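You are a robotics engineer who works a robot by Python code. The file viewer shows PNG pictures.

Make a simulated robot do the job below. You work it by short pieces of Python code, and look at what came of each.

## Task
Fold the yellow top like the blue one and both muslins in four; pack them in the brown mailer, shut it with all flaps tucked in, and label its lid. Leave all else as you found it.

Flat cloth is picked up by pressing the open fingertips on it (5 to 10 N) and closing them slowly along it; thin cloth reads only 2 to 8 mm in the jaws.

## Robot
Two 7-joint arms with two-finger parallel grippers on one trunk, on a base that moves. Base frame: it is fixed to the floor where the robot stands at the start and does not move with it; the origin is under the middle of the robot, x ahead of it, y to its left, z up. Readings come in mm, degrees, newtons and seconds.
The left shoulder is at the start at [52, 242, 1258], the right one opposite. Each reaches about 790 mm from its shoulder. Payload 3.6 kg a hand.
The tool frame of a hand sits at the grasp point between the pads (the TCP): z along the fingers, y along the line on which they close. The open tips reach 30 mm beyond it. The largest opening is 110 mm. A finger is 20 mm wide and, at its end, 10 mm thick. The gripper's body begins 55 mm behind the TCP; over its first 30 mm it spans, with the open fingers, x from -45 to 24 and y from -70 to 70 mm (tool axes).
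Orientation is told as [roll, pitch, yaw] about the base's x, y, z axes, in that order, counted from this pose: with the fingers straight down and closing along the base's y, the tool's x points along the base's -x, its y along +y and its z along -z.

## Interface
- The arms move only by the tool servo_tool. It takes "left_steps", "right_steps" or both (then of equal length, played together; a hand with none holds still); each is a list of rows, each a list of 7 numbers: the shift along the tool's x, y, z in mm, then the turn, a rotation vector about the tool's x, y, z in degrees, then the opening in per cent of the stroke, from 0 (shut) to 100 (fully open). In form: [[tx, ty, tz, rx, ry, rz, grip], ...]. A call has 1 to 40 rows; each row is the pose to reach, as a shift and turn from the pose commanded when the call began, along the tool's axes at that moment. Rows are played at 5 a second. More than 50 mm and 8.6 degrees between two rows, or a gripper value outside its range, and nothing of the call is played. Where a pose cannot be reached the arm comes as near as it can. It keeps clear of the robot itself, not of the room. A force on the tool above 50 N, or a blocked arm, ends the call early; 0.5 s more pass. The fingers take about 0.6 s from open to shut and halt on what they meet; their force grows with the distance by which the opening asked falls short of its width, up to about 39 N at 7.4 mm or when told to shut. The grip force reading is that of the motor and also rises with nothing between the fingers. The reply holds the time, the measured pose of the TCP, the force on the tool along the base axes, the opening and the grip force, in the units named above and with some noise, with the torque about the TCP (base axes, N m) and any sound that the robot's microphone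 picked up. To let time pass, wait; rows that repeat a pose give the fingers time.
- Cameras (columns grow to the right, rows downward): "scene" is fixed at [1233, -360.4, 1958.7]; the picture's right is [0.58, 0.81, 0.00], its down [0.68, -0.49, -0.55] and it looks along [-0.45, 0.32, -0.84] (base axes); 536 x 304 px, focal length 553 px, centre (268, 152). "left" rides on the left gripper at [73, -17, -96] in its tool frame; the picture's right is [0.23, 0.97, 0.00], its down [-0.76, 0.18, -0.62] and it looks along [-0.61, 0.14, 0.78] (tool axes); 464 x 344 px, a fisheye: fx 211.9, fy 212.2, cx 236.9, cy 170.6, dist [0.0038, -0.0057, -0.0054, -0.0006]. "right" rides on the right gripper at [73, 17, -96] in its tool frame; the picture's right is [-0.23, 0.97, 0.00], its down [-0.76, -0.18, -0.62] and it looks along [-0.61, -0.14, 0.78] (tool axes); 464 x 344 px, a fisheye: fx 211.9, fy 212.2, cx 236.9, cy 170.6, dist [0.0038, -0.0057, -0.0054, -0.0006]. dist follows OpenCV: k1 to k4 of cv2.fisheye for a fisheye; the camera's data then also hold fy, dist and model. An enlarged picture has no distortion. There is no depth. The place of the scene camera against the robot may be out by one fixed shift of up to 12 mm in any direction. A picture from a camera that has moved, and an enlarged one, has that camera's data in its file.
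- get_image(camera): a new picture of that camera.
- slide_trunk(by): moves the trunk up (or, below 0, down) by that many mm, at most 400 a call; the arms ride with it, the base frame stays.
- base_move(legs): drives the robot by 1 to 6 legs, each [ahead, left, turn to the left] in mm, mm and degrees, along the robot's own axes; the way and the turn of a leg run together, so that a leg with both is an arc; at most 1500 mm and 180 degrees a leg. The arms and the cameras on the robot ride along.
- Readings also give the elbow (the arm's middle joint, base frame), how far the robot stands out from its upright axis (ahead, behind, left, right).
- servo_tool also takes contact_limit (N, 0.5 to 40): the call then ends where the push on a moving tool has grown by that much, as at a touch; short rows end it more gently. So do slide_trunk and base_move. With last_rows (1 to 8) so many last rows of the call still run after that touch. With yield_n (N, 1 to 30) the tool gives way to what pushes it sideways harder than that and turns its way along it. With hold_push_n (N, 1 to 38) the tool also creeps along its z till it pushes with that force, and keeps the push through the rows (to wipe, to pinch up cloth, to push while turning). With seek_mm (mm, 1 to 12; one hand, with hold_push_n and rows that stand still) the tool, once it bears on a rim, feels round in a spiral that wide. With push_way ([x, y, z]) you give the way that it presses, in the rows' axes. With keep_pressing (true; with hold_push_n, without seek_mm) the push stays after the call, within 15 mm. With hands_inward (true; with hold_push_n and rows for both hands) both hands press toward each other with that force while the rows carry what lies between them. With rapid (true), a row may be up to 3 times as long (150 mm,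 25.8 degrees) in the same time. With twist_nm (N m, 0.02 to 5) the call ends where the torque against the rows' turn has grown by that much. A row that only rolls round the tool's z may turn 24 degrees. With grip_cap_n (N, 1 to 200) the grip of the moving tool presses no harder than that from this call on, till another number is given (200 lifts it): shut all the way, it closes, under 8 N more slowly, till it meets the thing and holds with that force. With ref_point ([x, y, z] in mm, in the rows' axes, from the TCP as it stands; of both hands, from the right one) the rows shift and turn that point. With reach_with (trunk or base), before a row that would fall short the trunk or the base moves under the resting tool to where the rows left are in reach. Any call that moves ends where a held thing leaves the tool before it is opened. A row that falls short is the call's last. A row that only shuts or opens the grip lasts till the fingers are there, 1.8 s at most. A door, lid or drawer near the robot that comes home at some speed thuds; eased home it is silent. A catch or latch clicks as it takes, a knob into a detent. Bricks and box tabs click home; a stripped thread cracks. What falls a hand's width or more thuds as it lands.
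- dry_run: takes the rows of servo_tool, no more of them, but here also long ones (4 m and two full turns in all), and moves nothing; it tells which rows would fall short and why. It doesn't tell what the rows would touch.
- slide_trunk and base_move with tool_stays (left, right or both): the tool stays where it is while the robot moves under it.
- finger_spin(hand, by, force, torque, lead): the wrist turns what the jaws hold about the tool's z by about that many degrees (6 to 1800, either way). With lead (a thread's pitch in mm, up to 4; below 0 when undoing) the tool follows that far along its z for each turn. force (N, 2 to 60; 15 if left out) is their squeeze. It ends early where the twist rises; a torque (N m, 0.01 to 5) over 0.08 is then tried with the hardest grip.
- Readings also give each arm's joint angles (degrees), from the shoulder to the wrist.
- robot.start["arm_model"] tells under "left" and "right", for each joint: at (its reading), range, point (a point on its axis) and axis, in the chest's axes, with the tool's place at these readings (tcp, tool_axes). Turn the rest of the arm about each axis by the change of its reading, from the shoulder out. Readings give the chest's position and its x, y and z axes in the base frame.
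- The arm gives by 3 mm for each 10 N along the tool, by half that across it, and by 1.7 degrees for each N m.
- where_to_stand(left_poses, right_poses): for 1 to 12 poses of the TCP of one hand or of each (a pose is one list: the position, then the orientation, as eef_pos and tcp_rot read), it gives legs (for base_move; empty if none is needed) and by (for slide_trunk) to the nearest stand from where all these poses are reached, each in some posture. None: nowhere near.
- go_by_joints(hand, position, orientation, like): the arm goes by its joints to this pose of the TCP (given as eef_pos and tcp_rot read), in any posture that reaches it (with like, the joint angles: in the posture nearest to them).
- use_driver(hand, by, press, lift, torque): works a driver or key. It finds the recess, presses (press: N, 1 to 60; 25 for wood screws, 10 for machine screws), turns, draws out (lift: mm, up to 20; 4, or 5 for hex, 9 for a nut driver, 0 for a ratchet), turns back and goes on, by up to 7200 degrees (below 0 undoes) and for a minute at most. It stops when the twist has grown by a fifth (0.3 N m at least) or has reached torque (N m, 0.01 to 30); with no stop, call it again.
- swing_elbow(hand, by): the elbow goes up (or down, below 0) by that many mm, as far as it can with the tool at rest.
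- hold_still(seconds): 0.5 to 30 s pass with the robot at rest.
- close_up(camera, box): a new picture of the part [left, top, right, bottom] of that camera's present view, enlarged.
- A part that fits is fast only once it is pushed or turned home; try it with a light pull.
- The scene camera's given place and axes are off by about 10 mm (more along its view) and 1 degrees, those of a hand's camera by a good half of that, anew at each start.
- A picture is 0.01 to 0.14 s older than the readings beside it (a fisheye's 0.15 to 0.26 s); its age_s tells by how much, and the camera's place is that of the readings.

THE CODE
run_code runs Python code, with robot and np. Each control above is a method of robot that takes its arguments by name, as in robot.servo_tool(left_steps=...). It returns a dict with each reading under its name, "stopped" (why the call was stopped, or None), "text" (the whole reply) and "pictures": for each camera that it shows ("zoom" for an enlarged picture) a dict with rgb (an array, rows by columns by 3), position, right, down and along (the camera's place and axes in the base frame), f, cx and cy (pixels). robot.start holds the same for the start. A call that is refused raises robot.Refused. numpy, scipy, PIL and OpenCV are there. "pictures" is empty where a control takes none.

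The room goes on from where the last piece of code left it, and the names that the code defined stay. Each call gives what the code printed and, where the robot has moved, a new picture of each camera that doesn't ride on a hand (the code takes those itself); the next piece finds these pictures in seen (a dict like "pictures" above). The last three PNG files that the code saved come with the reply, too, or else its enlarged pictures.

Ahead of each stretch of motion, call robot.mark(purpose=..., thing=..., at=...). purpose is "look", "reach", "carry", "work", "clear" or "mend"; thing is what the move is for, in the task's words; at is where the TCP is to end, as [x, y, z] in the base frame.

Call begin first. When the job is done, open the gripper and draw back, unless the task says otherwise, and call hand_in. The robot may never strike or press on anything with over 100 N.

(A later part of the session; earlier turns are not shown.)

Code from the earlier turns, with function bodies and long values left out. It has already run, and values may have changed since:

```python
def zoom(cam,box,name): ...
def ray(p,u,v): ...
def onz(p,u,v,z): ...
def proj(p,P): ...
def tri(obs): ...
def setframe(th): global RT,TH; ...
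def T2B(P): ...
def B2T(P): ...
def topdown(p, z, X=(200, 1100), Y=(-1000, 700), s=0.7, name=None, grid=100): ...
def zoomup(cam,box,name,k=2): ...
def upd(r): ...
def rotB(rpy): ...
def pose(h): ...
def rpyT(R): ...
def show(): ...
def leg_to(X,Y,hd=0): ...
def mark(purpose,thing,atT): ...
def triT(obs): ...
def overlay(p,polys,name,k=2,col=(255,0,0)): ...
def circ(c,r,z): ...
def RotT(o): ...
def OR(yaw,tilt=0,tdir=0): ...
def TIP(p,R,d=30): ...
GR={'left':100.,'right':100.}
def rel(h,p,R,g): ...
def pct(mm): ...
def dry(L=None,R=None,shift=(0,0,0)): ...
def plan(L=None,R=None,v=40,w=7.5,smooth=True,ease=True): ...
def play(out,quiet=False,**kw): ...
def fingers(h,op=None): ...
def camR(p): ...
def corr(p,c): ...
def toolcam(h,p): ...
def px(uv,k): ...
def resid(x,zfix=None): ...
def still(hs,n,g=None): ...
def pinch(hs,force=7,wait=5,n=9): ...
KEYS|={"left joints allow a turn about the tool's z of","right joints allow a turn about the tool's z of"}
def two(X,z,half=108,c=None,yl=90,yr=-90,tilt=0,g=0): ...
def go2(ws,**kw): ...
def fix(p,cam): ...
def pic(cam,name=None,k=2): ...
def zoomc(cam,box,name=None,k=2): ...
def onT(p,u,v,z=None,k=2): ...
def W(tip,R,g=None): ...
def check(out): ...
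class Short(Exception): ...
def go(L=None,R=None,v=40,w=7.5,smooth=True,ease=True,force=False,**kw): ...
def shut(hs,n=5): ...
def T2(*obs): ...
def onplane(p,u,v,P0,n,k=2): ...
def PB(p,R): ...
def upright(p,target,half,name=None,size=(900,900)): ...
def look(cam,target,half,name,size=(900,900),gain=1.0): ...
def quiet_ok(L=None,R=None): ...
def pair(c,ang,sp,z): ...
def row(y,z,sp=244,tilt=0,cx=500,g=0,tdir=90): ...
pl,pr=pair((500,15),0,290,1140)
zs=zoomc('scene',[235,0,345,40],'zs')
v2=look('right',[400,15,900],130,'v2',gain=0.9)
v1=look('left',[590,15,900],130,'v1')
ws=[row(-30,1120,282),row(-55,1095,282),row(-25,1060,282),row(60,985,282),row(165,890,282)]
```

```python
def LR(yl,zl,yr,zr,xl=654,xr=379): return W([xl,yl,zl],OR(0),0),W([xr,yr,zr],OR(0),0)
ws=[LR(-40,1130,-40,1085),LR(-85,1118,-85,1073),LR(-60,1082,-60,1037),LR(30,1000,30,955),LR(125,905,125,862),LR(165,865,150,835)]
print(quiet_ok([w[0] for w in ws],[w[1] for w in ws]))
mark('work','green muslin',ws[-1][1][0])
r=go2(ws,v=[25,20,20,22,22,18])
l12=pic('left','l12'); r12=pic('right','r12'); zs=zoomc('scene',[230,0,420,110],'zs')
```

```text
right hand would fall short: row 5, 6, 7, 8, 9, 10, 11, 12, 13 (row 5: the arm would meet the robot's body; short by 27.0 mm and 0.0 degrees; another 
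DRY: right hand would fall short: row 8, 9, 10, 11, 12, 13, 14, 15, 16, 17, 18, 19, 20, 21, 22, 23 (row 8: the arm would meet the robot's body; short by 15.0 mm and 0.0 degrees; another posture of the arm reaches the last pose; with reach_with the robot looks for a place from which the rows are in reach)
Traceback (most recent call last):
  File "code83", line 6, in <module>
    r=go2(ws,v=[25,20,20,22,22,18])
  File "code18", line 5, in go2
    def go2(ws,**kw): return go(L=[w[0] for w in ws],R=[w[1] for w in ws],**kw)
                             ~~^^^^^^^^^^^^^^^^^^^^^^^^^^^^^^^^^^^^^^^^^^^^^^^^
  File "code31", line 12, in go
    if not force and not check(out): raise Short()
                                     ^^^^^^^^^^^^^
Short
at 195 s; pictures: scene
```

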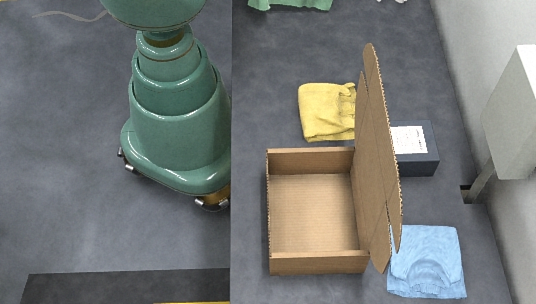

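```python
for yr_,dx in ((30,0),(30,12),(40,12),(20,20),(0,30)):
    def LR(yl,zl,yr,zr): return W([654+dx,yl,zl],OR(0,12,0),0),W([379+dx,yr,zr],OR(yr_),0)
    ws=[LR(-40,1130,-40,1085),LR(-85,1118,-85,1073),LR(-60,1082,-60,1037),LR(30,1000,30,955),LR(125,905,125,862),LR(165,865,150,835)]
    print(yr_,dx,quiet_ok([w[0] for w in ws],[w[1] for w in ws]))
```

```text
30 0 right hand would fall short: row 9, 10, 11, 12, 13, 14, 15, 16 (row 9: the arm would meet the robot's body; short by 33.0 mm and 0.0 degrees; another 
30 12 ok
40 12 ok
20 20 ok
0 30 ok
at 195 s; pictures: scene
```

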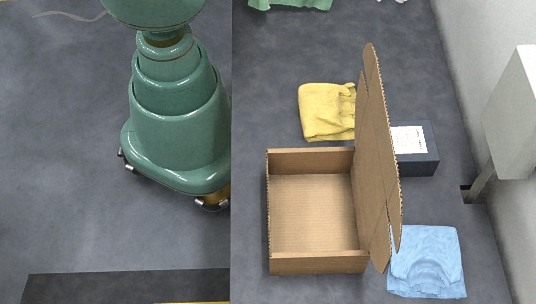

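```python
def LR(yl,zl,yr,zr): return W([671,yl,zl],OR(0,12,0),0),W([396,yr,zr],OR(25),0)
ws=[LR(-40,1130,-40,1085),LR(-85,1118,-85,1073),LR(-60,1082,-60,1037),LR(30,1000,30,955),LR(125,905,125,862),LR(165,865,150,835)]
mark('work','green muslin',ws[-1][1][0])
r=go2(ws,v=[25,20,20,22,22,18])
l12=pic('left','l12'); r12=pic('right','r12'); zs=zoomc('scene',[230,0,420,110],'zs')
```

```text
left [665.3 164.7 894.6] [ -0.3 -12.1   0.1] F [-1.3 -0.   0. ] open 1.7 gf 8.3
right [396.4 149.1 864.7] [-0.3 -0.  24.9] F [ 1.2 -0.2  0.6] open 2.0 gf 6.8
base [96. -8.] -0.1 chest [ 130.   -8. 1261.] stop None t 201.1
at 201 s; pictures: scene, l12.png, r12.png, zs.png
```

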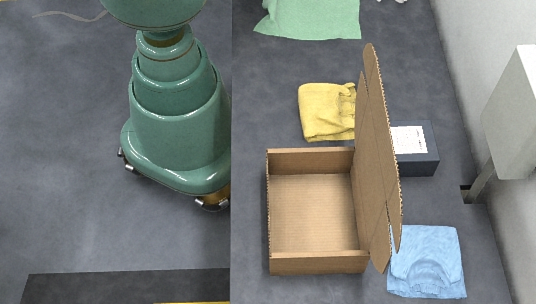

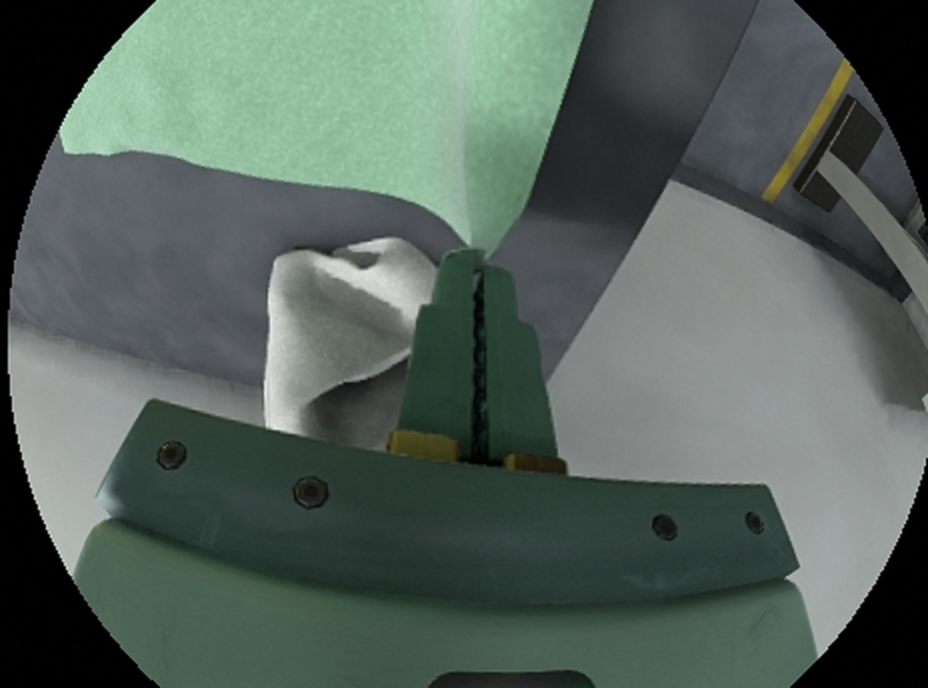

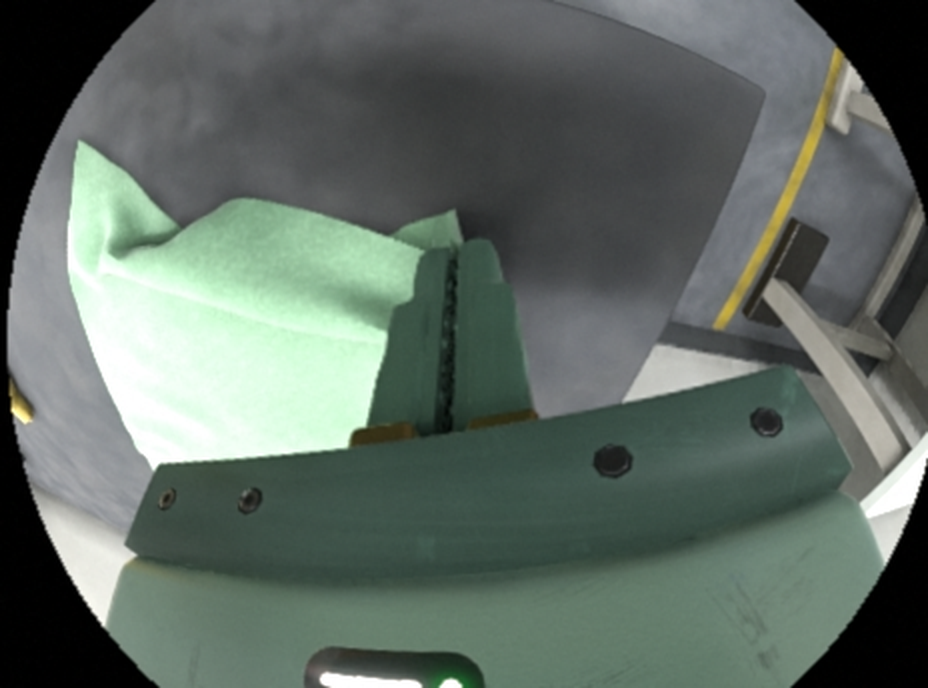

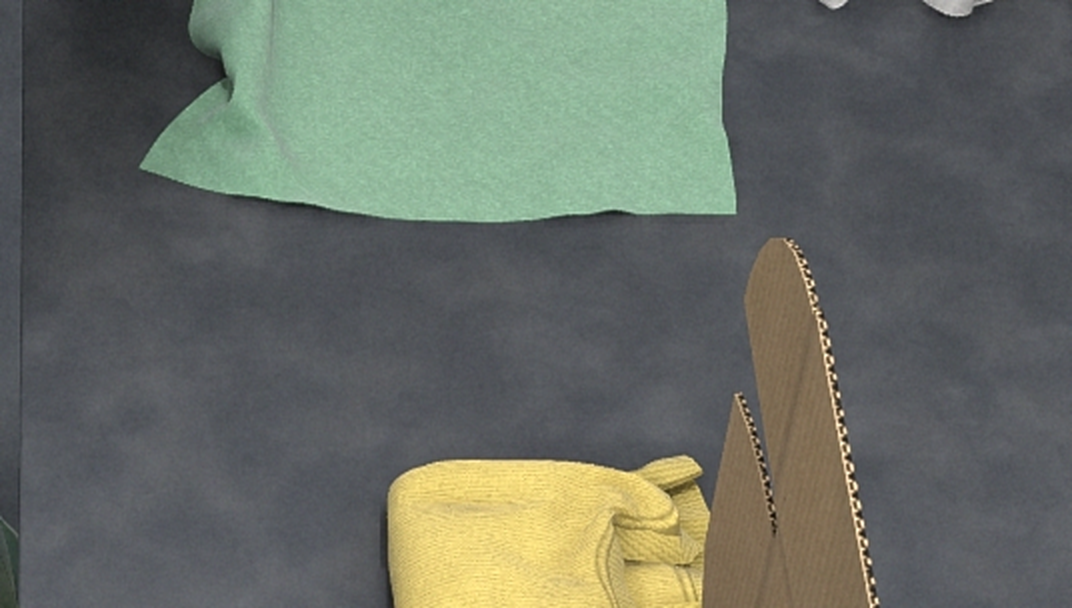

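```python
topdown(zs,803,X=(320,720),Y=(-130,240),s=2.3,name='td_s',grid=50);topdown(r12,803,X=(320,720),Y=(-130,240),s=2.3,name='td_r',grid=50); v2=look('right',[400,130,815],60,'v2',gain=0.85)
```

```text
at 201 s; pictures: td_s.png, td_r.png, v2.png
```

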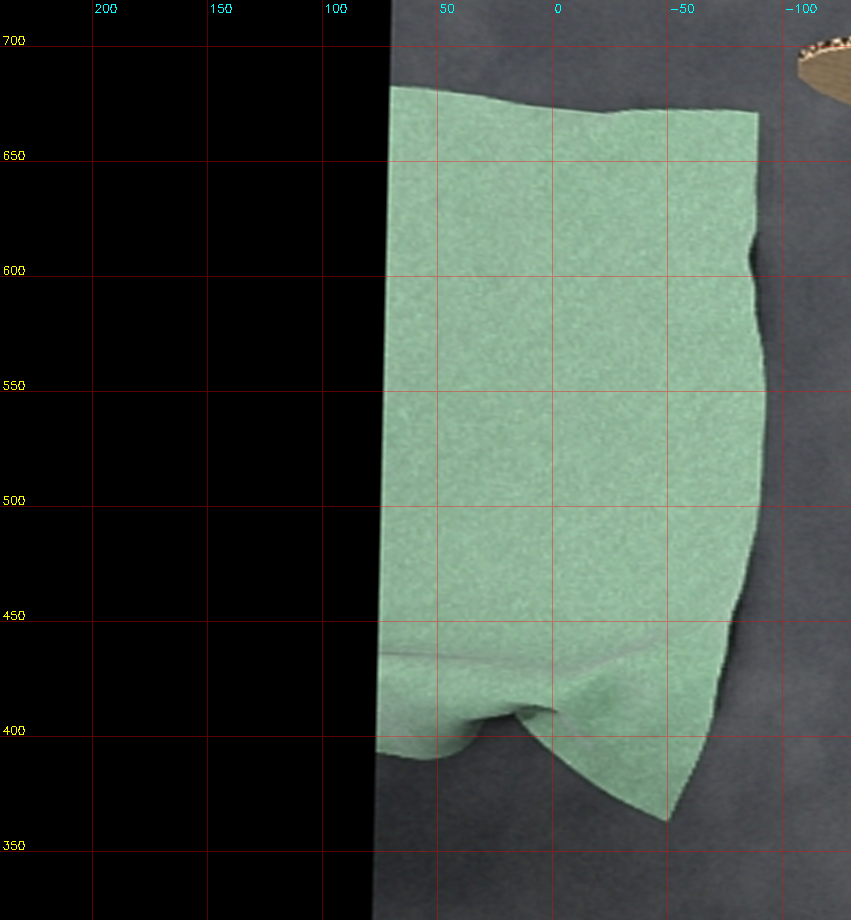

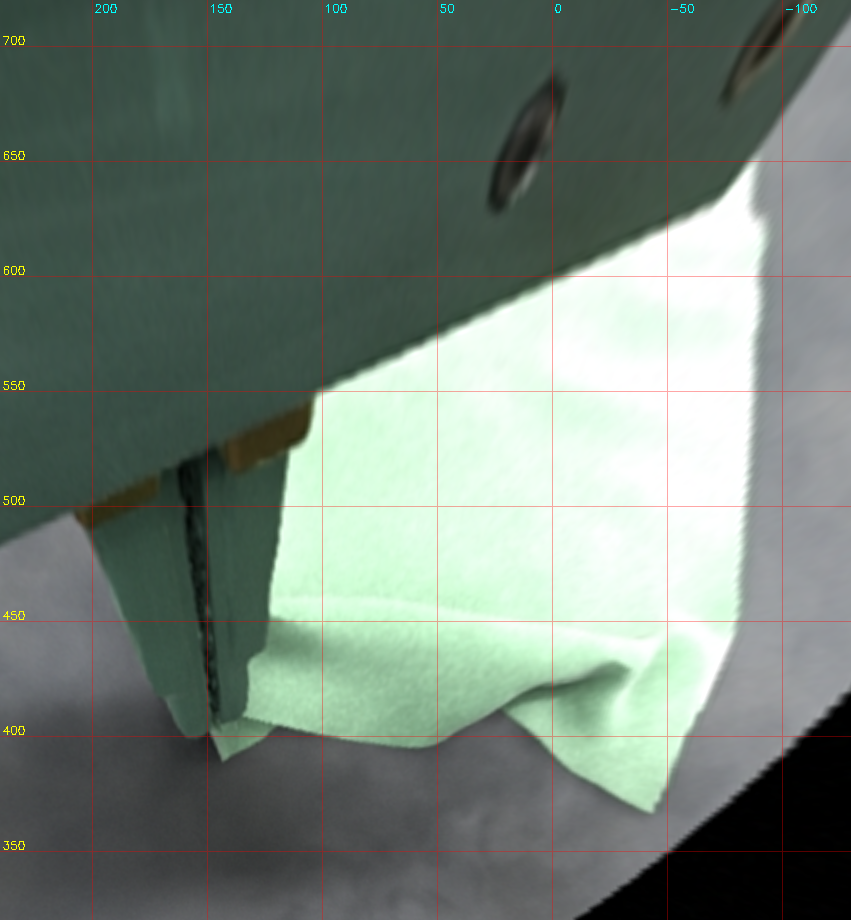

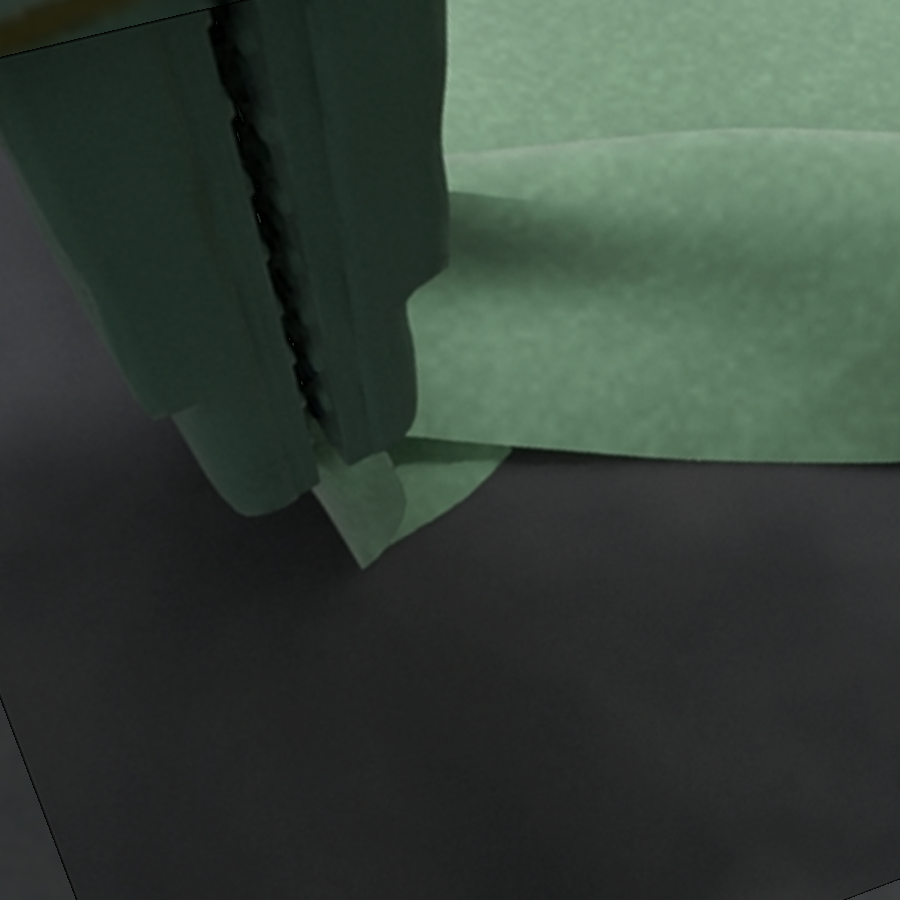

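```python
mark('mend','green muslin',[392,150,900])
Rw=[W([402,135,826],OR(22),0),W([402,135,826],OR(22),pct(26)),W([396,140,850],OR(15),pct(26)),W([392,152,880],OR(0),pct(26))]
Lw=[W([672,185,845],OR(0,12,0),0)]*4
r=go(Lw,Rw,v=[15,15,20,25],smooth=False,ease=False)
r12=pic('right','r12'); v2=look('right',[420,150,812],75,'v2',gain=0.85); topdown(r12,803,X=(320,720),Y=(-130,240),s=2.3,name='td_r',grid=50);
```

```text
left [666.  185.3 874.1] [  0.2 -12.    0. ] F [0.  0.  0.1] open 1.7 gf 8.7
right [391.4 152.  910.6] [-0.1  0.   0.3] F [-0.5 -0.3  0.4] open 26.0 gf 0.1
base [96. -8.] -0.1 chest [ 130.   -8. 1261.] stop None t 202.9
at 203 s; pictures: scene, r12.png, v2.png, td_r.png
```

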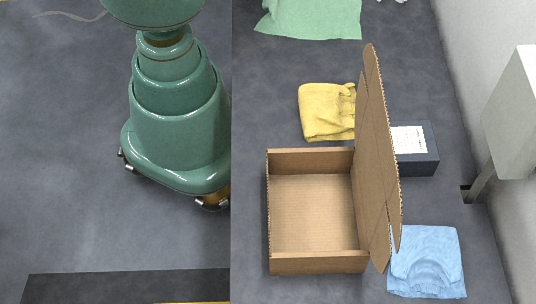

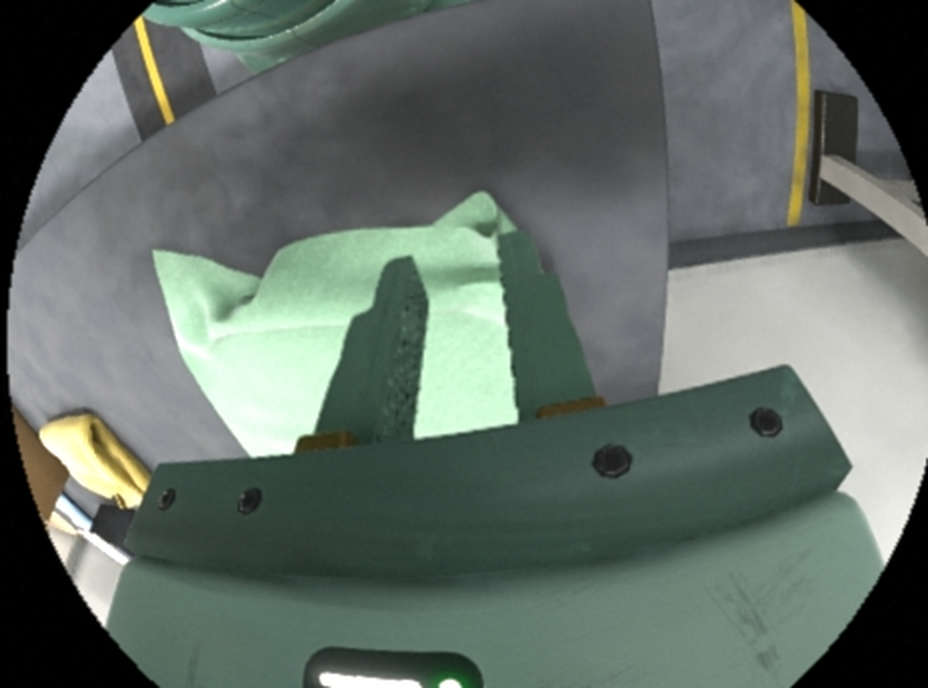

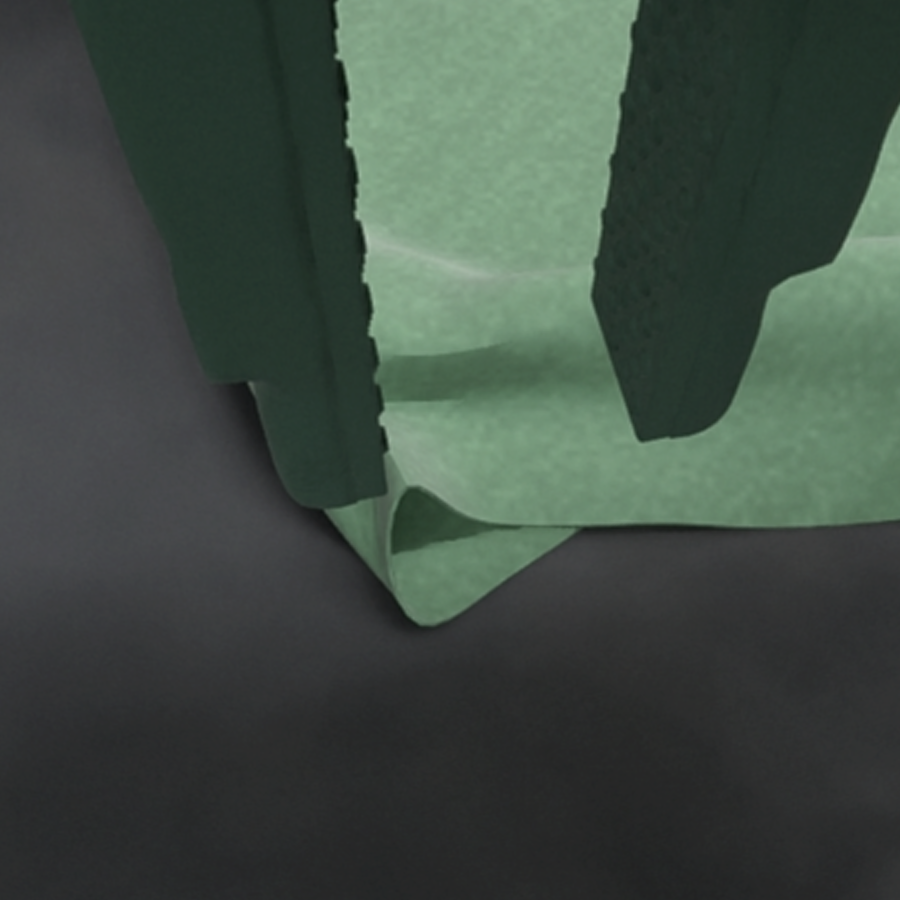

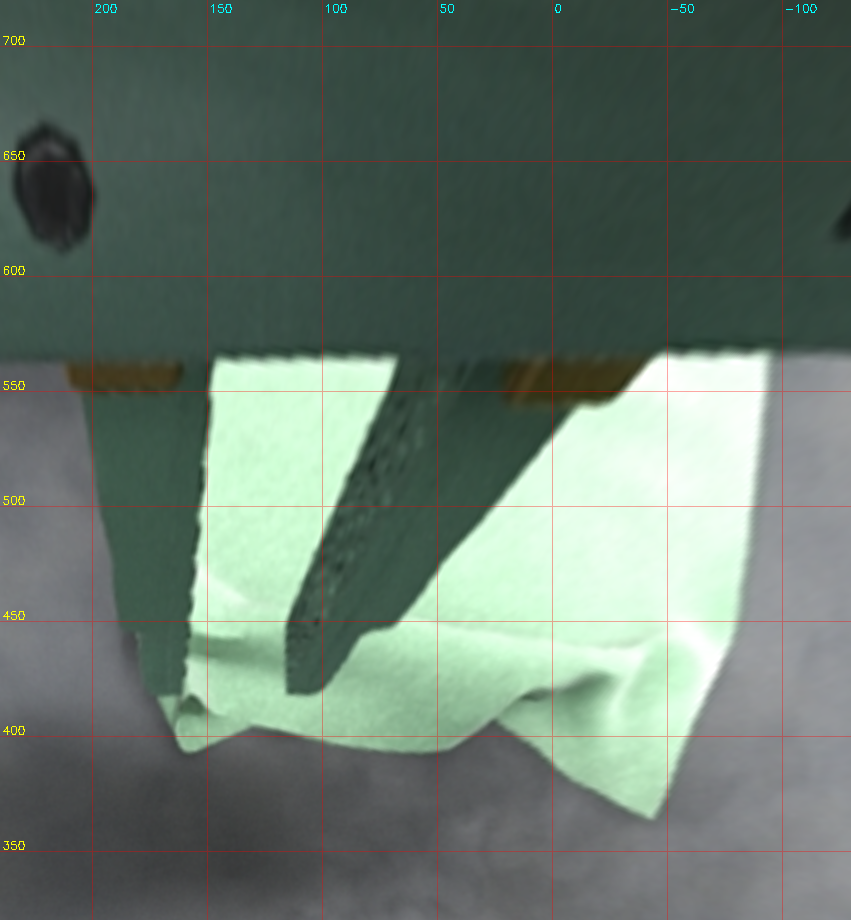

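```python
r=go(L=[W([672,205,815],OR(0,12,0),0),W([672,206,815],OR(0,12,0),pct(24))],v=[15,1],ease=False,smooth=False)
mark('mend','green muslin',[379,-43,875])
Lw=[W([665,195,865],OR(0,12,0),pct(26)),([655,60,920],OR(0,8,0),pct(26)),([660,-76,875],OR(0,0,0),pct(26))]
Rw=[([400,120,915],OR(-30),pct(26)),([400,30,915],OR(-125),pct(26)),([380,-42,880],OR(-206),pct(26))]
r=go(Lw,Rw,v=35,w=8)
l12=pic('left'); r12=pic('right','r12')
topdown(l12,801,X=(570,720),Y=(-150,30),s=4,name='td_l',grid=50);topdown(r12,804,X=(320,470),Y=(-120,60),s=4,name='td_r',grid=50);
```

```text
left [666.6 204.9 843.5] [  0.1 -11.9  -0.1] F [-0.2 -0.2  0.4] open 24.4 gf 0.1
right [391.7 152.1 910.1] [-0.1  0.   0.2] F [-0.2 -0.5  0.3] open 26.0 gf 0.0
base [96. -8.] -0.1 chest [ 130.   -8. 1261.] stop None t 203.9
DRY: left hand would fall short: row 25, 26, 27 (row 25: joint 2 at its end (1 is at the shoulder); short by 5.0 mm and 0.0 degrees; the last pose is in reach with the trunk moved by -150.0 mm; with reach_with the robot looks for a place from which the rows are in reach)
right hand would fall short: row 24, 25, 26, 27 (row 24: joint 3, 7 at its end (1 is at the shoulder); short by 1.0 mm and 63.0 degrees; another posture of the arm reaches the last pose; with reach_with the robot looks for a place from which the rows are in reach)
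Traceback (most recent call last):
  File "code88", line 6, in <module>
    r=go(Lw,Rw,v=35,w=8)
  File "code31", line 12, in go
    if not force and not check(out): raise Short()
                                     ^^^^^^^^^^^^^
Short
at 204 s; pictures: scene
```

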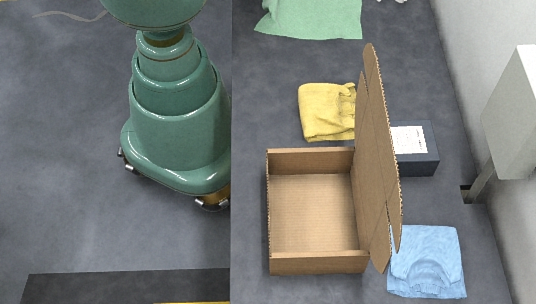

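```python
def rows_of(h,Wp):
    out=[]; prev=np.zeros(3)
    for x in Wp:
        r_=rel(h,*x); rv=np.array(r_[3:6]); a=np.linalg.norm(rv)
        if a>1e-6:
            c=[rv,rv*(a-360)/a,rv*(a+360)/a]; rv=min(c,key=lambda q:np.linalg.norm(q-prev))
        prev=rv; out.append(r_[:3]+[float(q) for q in rv]+r_[6:])
    return out
def check(out,verbose=True):
    n=len(next(iter(out.values()))); idx=np.unique(np.round(np.linspace(0,n-1,min(n,40))).astype(int))
    r=robot.dry_run(**{h+'_steps':[rows_of(h,Wp)[i] for i in idx] for h,Wp in out.items()})
    ok='every row is in reach' in r['text']; check.text=r['text']
    if not ok and verbose: print('DRY:',r['text'],'(of %d rows)'%len(idx))
    return ok
def quiet_ok(L=None,R=None,shift=(0,0,0)):
    f=lambda Ws:[(np.array(w[0],float)-np.array(shift),)+tuple(w[1:]) for w in Ws] if Ws else None
    out=plan(f(L),f(R)); n=len(next(iter(out.values())))
    if check(out,False): return 'ok'
    import re
    return ' | '.join(re.sub(r'row [\d, ]+\(','(',l.split('; the last')[0].split('; another')[0].split('; with reach')[0]) for l in check.text.split('\n'))+' of %d'%min(n,40)
def play(out,quiet=False,**kw):
    n=len(next(iter(out.values())))
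    tot=max(np.linalg.norm(np.array(rows_of(h,Wp))[:,3:6],axis=1).max() for h,Wp in out.items())
    k=max(int(np.ceil(n/40)),int(np.ceil(tot/170))); m=int(np.ceil(n/k))
    for i in range(0,n,m):
        st={h+'_steps':rows_of(h,Wp[i:i+m]) for h,Wp in out.items()}
        r=upd(robot.servo_tool(**st,**kw))
        for h,Wp in out.items(): GR[h]=float(Wp[min(i+m,n)-1][2])
        extra=[l for l in r['text'].split('\n') if not l.split(':')[0] in KEYS]
        if extra: print('!!',extra)
        if r['stopped'] or any('out of reach' in l for l in extra): break
    if not quiet: show()
    return r
KEYS|={'left_mean force','right_mean force'}
Lw=[W([665,195,865],OR(0,12,0),pct(26)),([655,60,920],OR(0,8,0),pct(26)),([660,-76,835],OR(0),pct(26)),([660,0,1170],OR(0,12,0),0),([660,190,960],OR(0,12,0),0),([660,20,845],OR(0,12,0),0)]
Rw=[([400,120,915],OR(-30),pct(26)),([400,30,915],OR(-125),pct(26)),([380,-42,838],OR(-206),pct(26)),([365,0,1170],OR(-180),0),([365,190,960],OR(-180),0),([365,20,845],OR(-180),0)]
for sh in [(0,0,-100),(0,0,-150),(0,-40,-100),(0,-60,0),(-20,0,-150)]: print(sh,quiet_ok(Lw,Rw,sh))
```

```text
(0, 0, -100) left hand would fall short: (row 22: joint 2 at its end (1 is at the shoulder); short by 3.0 mm and 0.0 degrees of 40
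(0, 0, -150) left hand would fall short: (row 30: joint 7 at its end (1 is at the shoulder); short by 9.0 mm and 1.0 degrees of 40
(0, -40, -100) right hand would fall short: (row 34: joint 2 at its end (1 is at the shoulder); short by 21.0 mm and 0.0 degrees of 40
(0, -60, 0) left hand would fall short: (row 22: the arm is stretched; short by 6.0 mm and 0.0 degrees | right hand would fall short: (row 34: joint 2 at its end (1 is at the shoulder); short by 54.0 mm and 0.0 degrees of 40
(-20, 0, -150) left hand would fall short: (row 22: joint 2, 7 at its end (1 is at the shoulder); short by 13.0 mm and 1.0 degrees of 40
at 204 s; pictures: scene
```

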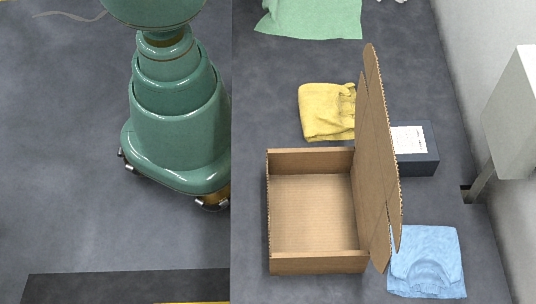

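```python
for t in (10,16):
    Lw=[W([665,195,865],OR(0,12,0),pct(26)),W([660,60,895],OR(0,t,0),pct(26)),W([661,-77,802],OR(0,t,0),pct(26)),W([640,20,1000],OR(25,t,0),0),([570,200,1170],OR(80),0),([560,218,1170],OR(90),0)]
    Rw=[([400,120,915],OR(-30),pct(26)),([400,30,915],OR(-125),pct(26)),([380,-42,836],OR(-206),pct(26)),([400,-50,1030],OR(-165),0),([530,-80,1170],OR(-100),0),([560,-78,1170],OR(-90),0)]
    print(t,quiet_ok(Lw,Rw))
```

```text
10 left hand would fall short: (row 25: joint 2 at its end (1 is at the shoulder); short by 12.0 mm and 0.0 degrees of 40
16 ok
at 204 s; pictures: scene
```

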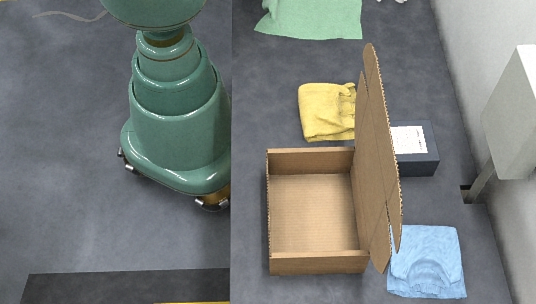

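```python
mark('mend','green muslin',[379,-43,875])
Lw=[W([665,195,865],OR(0,12,0),pct(26)),W([660,60,895],OR(0,17,0),pct(26)),W([660,-76,845],OR(0,17,0),pct(26))]
Rw=[([400,120,915],OR(-30),pct(26)),([400,30,915],OR(-125),pct(26)),([380,-42,880],OR(-206),pct(26))]
r=go(Lw,Rw,v=35,w=8)
l12=pic('left'); r12=pic('right','r12')
topdown(l12,800,X=(570,720),Y=(-150,30),s=4,name='td_l',grid=50);topdown(r12,804,X=(320,470),Y=(-120,60),s=4,name='td_r',grid=50);
```

```text
left [650.2 -76.4 873.9] [  0.1 -16.9  -0.3] F [0.  0.  0.1] open 24.4 gf 0.0
right [379.5 -42.  879.6] [-3.00e-01  1.00e-01  1.54e+02] F [-0.1  0.   0. ] open 26.0 gf 0.1
base [96. -8.] -0.1 chest [ 130.   -8. 1260.] stop None t 211.0
at 211 s; pictures: scene, r12.png, td_l.png, td_r.png
```

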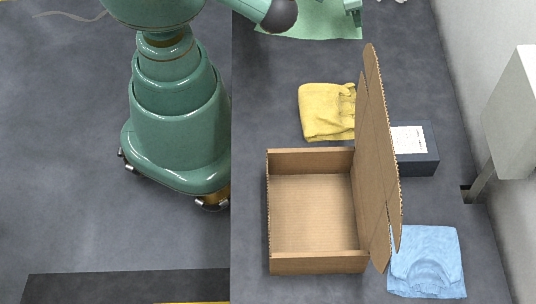

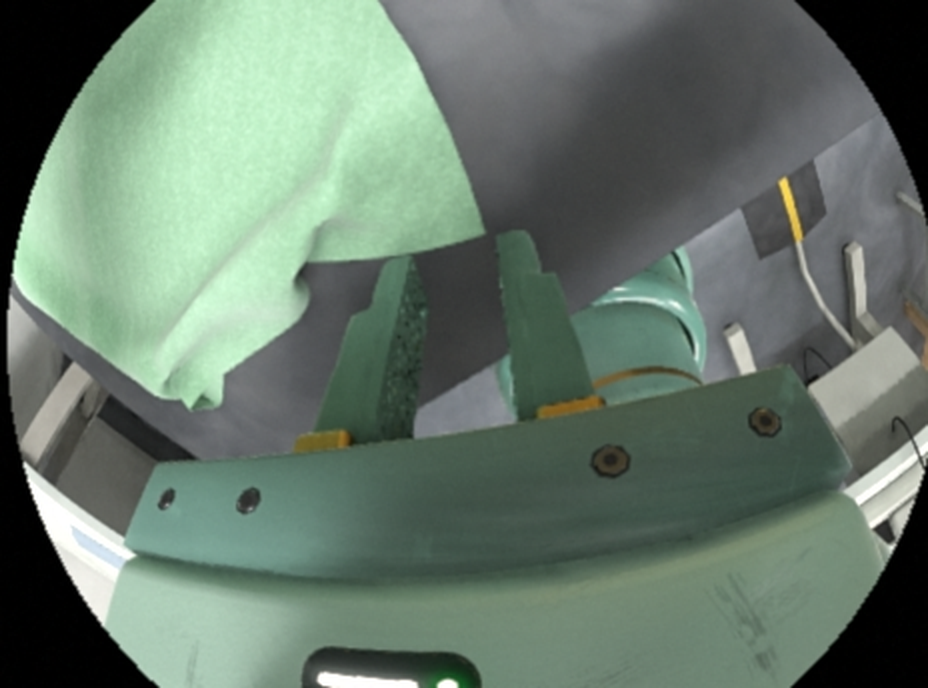

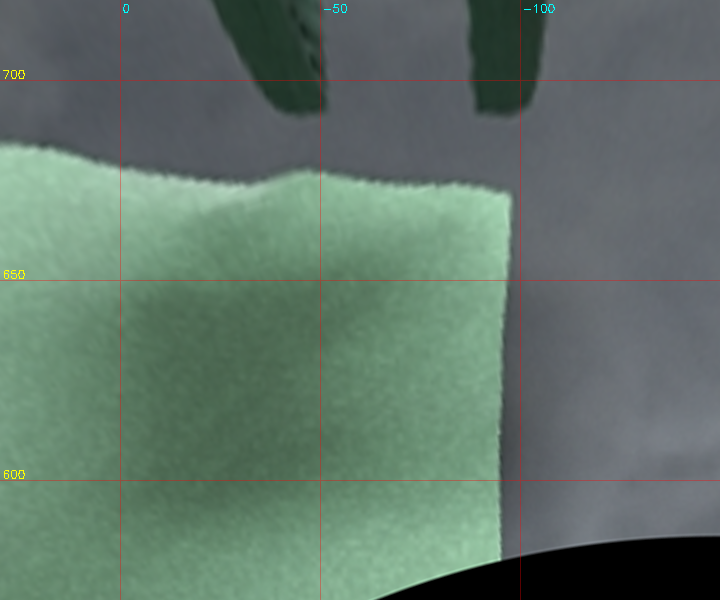

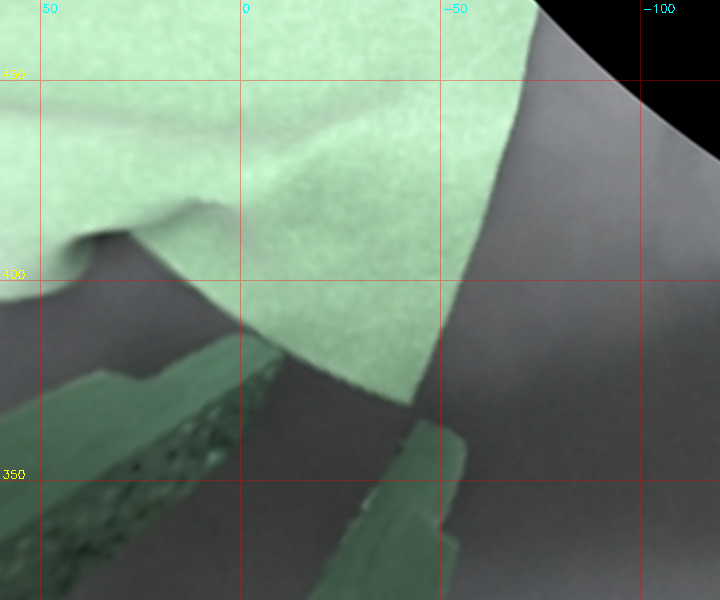

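```python
r=go([W([666,-81,808],OR(0,17,0),pct(26))],[([386,-32.5,840],OR(-201),pct(26))],v=20)
r=pinch(['left','right'],force=6,wait=6,n=6)
l12=pic('left','l12'); r12=pic('right','r12')
```

```text
left [657.3 -81.2 835.9] [ -0.  -17.3  -0.3] F [-0.1 -0.4  0.3] open 24.4 gf 0.1
right [386.3 -32.6 839.6] [ 2.000e-01 -1.000e-01  1.588e+02] F [-0.2 -0.5  0.8] open 26.0 gf 0.0
base [96. -8.] -0.1 chest [ 130.   -8. 1260.] stop None t 212.4
!! ['left hand out of reach, approached as far as the arm can: row 4 (row 4: joint 2 at its end (1 is at the shoulder); short by 0.0 mm and 0.0 degrees)']
left [658.3 -80.2 830.6] [ -0.  -17.3  -0.2] F [-0.  -0.1  0.2] open 24.4 gf 0.1
right [386.4 -32.8 833.7] [ 2.000e-01 -1.000e-01  1.587e+02] F [ 0.3 -0.5  1.9] open 25.8 gf 0.0
base [96. -8.] -0.1 chest [ 130.   -8. 1260.] stop None t 213.4
at 213 s; pictures: scene, l12.png, r12.png
```

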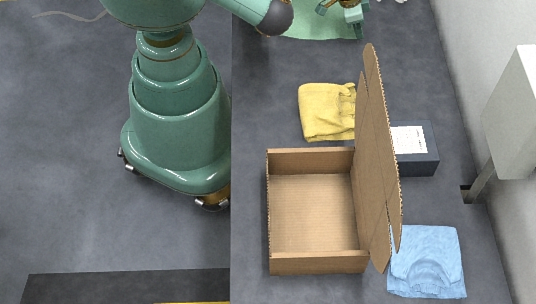

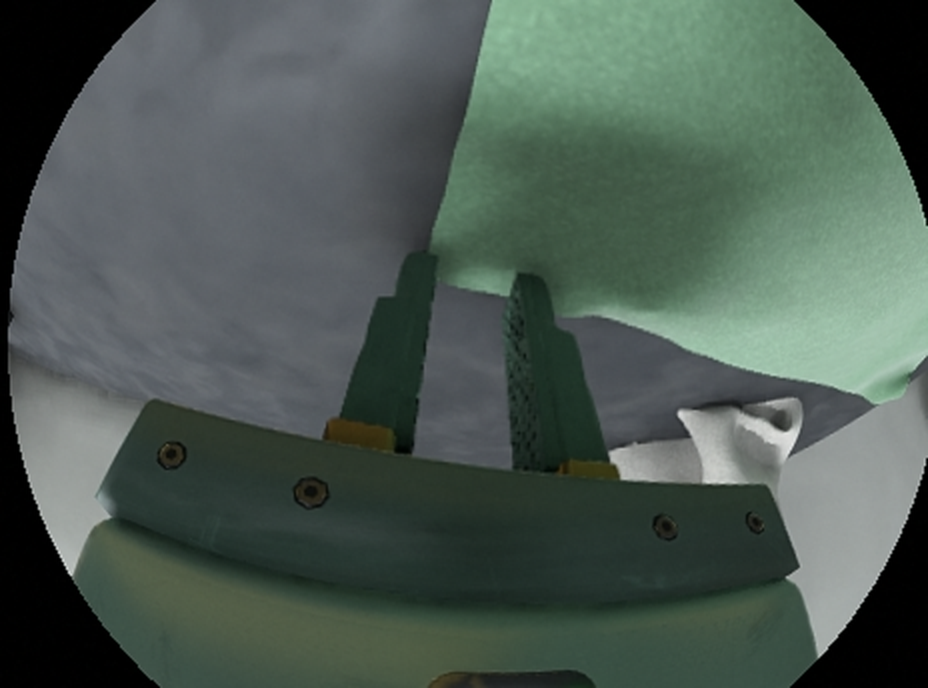

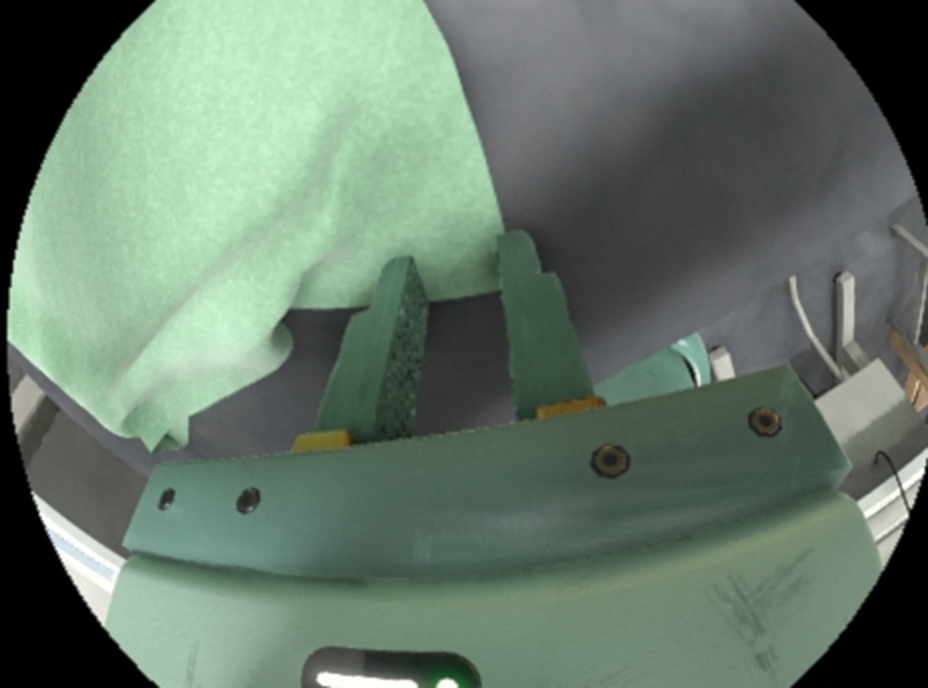

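```python
GR['left']=pct(24.4); GR['right']=pct(26)
r=go(L=[W([665,-82,804],OR(0,25,0),pct(26))],v=20,w=5)
r=pinch(['left','right'],force=6,wait=5,n=6)
l12=pic('left','l12'); r12=pic('right','r12')
```

```text
left [653.5 -82.2 830.5] [ -0.1 -24.9   0.4] F [-0.1 -0.3  0.2] open 24.4 gf 0.1
right [386.3 -32.8 833.7] [ 1.000e-01 -1.000e-01  1.587e+02] F [ 0.5 -0.5  2.2] open 25.8 gf 0.2
base [96. -8.] -0.1 chest [ 130.   -8. 1260.] stop None t 214.1
left [655.8 -82.8 828.4] [ -0.1 -25.1   0.2] F [-0.9  0.7  6.4] open 1.4 gf 38.5
right [386.5 -32.1 833.6] [1.000e-01 0.000e+00 1.588e+02] F [0.2 0.6 6.2] open 8.4 gf 20.9
base [96. -8.] -0.1 chest [ 129.   -8. 1260.] stop None t 222.5
at 223 s; pictures: scene, l12.png, r12.png
```

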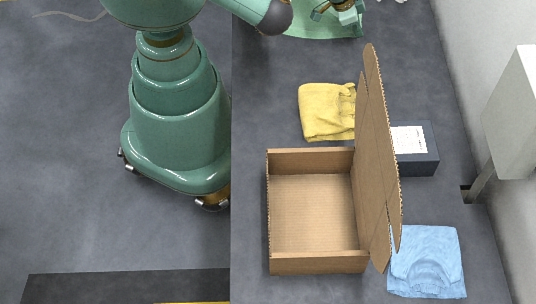

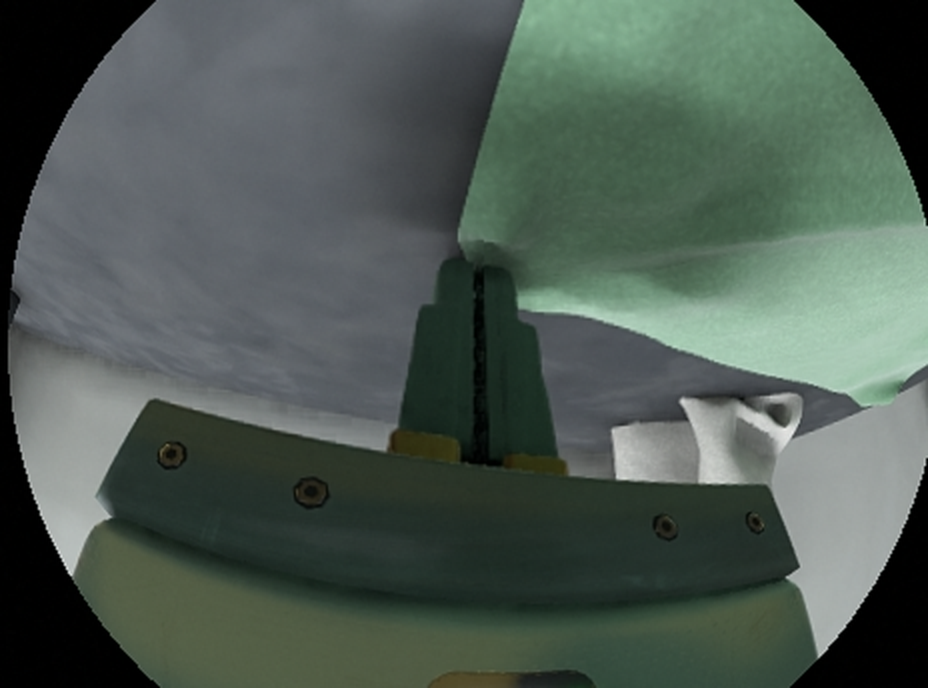

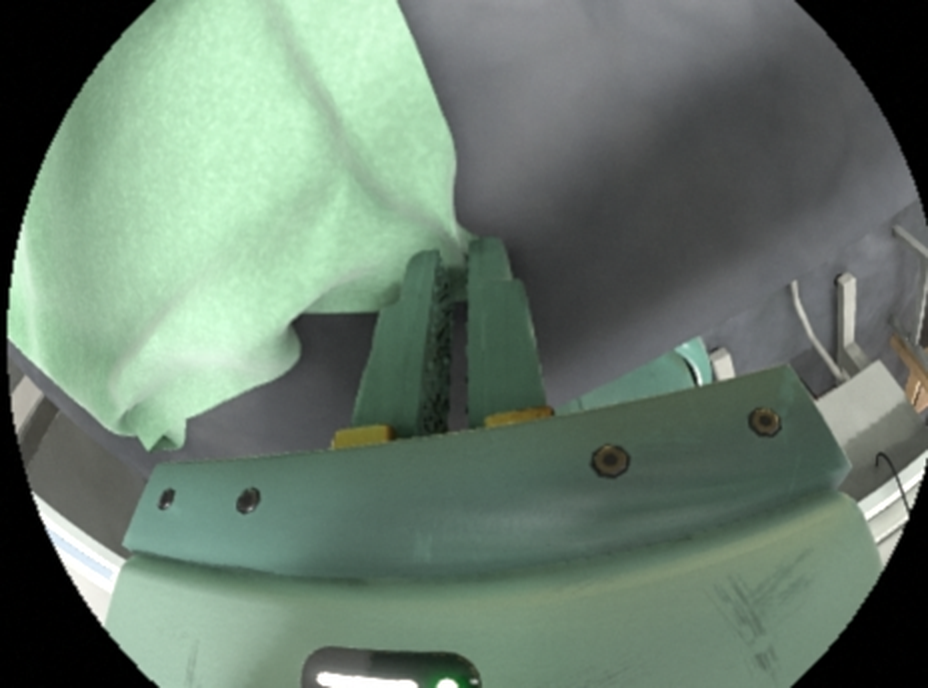

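```python
pl,Rl=pose('left'); pr,Rr=pose('right')
r=go([(pl+[0,0,2],Rl,0),(pl+[-3,3,25],Rl,0)],[(pr+[0,0,2],Rr,0),(pr+[0,3,25],Rr,0)],v=[1,10],ease=False,smooth=False)
l12=pic('left','l12'); r12=pic('right','r12')
```

```text
left [652.3 -79.  851.9] [ -0.1 -25.    0.1] F [ 0.1 -0.1 -0.1] open 1.4 gf 38.9
right [385.8 -29.5 855.4] [ 2.000e-01 -1.000e-01  1.589e+02] F [-0.1 -0.4  0.3] open 1.7 gf 38.9
base [96. -8.] -0.1 chest [ 130.   -8. 1260.] stop None t 224.6
at 225 s; pictures: scene, l12.png, r12.png
```

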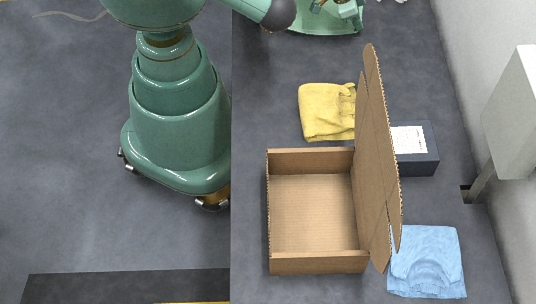

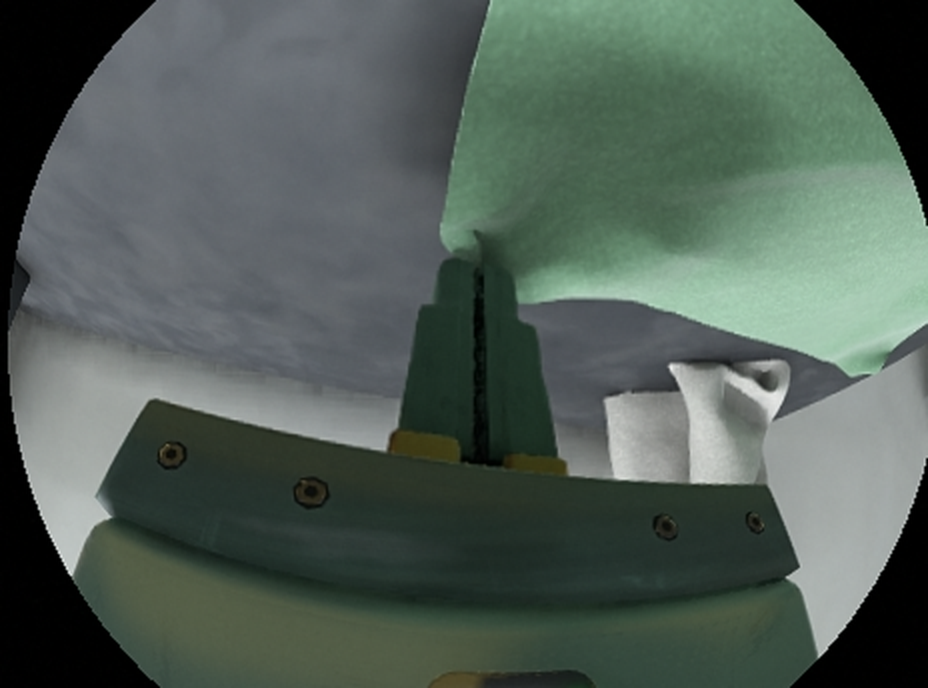

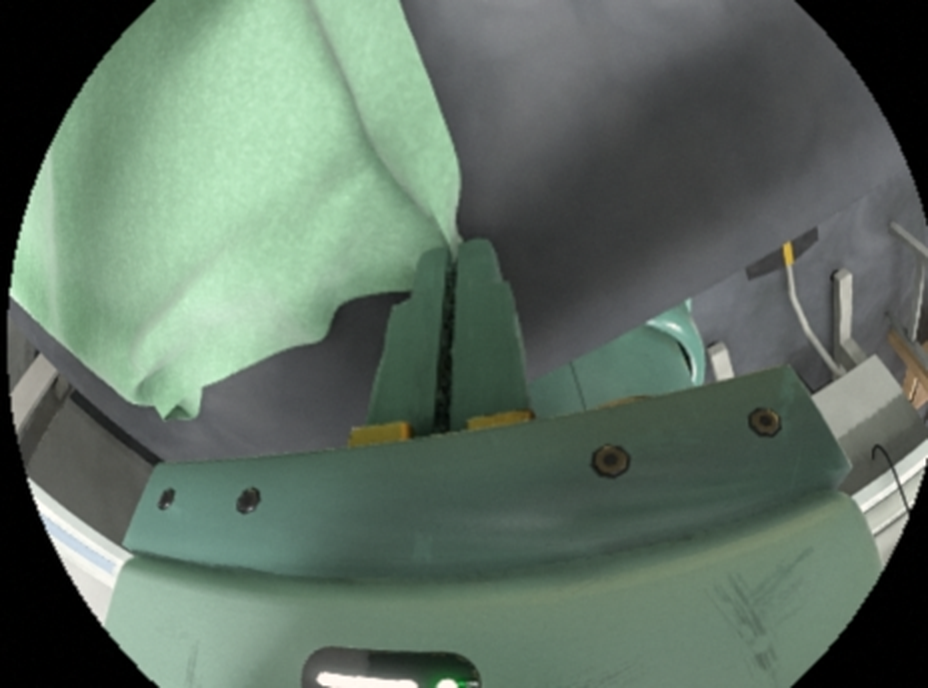

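```python
def pw(c,ang,sp,z,tl=0,tr=0,td=0,dyl=0,dyr=0):
    pl,pr=pair(c,ang,sp,z); return W(pl,OR(ang+dyl,tl,td),0),W(pr,OR(ang-180+dyr,tr,td),0)
ws=[pw((528,-10),-3,281,950,22,0,0,2,-8),pw((530,30),15,281,1090,16),pw((545,55),55,281,1145,8),pw((570,68),90,282,1150)]
mark('mend','green muslin',ws[-1][1][0])
r=go2(ws,v=28,w=7)
l12=pic('left','l12'); r12=pic('right','r12'); zs=zoomc('scene',[260,0,400,80],'zs')
```

```text
left [ 569.1  207.9 1178.1] [-0.1 -0.3 90.3] F [-0.4 -0.3 -0.5] open 1.4 gf 39.3
right [ 570.1  -72.5 1183. ] [  0.1  -0.3 -90.1] F [0.2 0.2 0. ] open 1.7 gf 38.4
base [96. -8.] -0.1 chest [ 130.   -8. 1260.] stop None t 230.0
at 232 s; pictures: scene, l12.png, r12.png, zs.png
```

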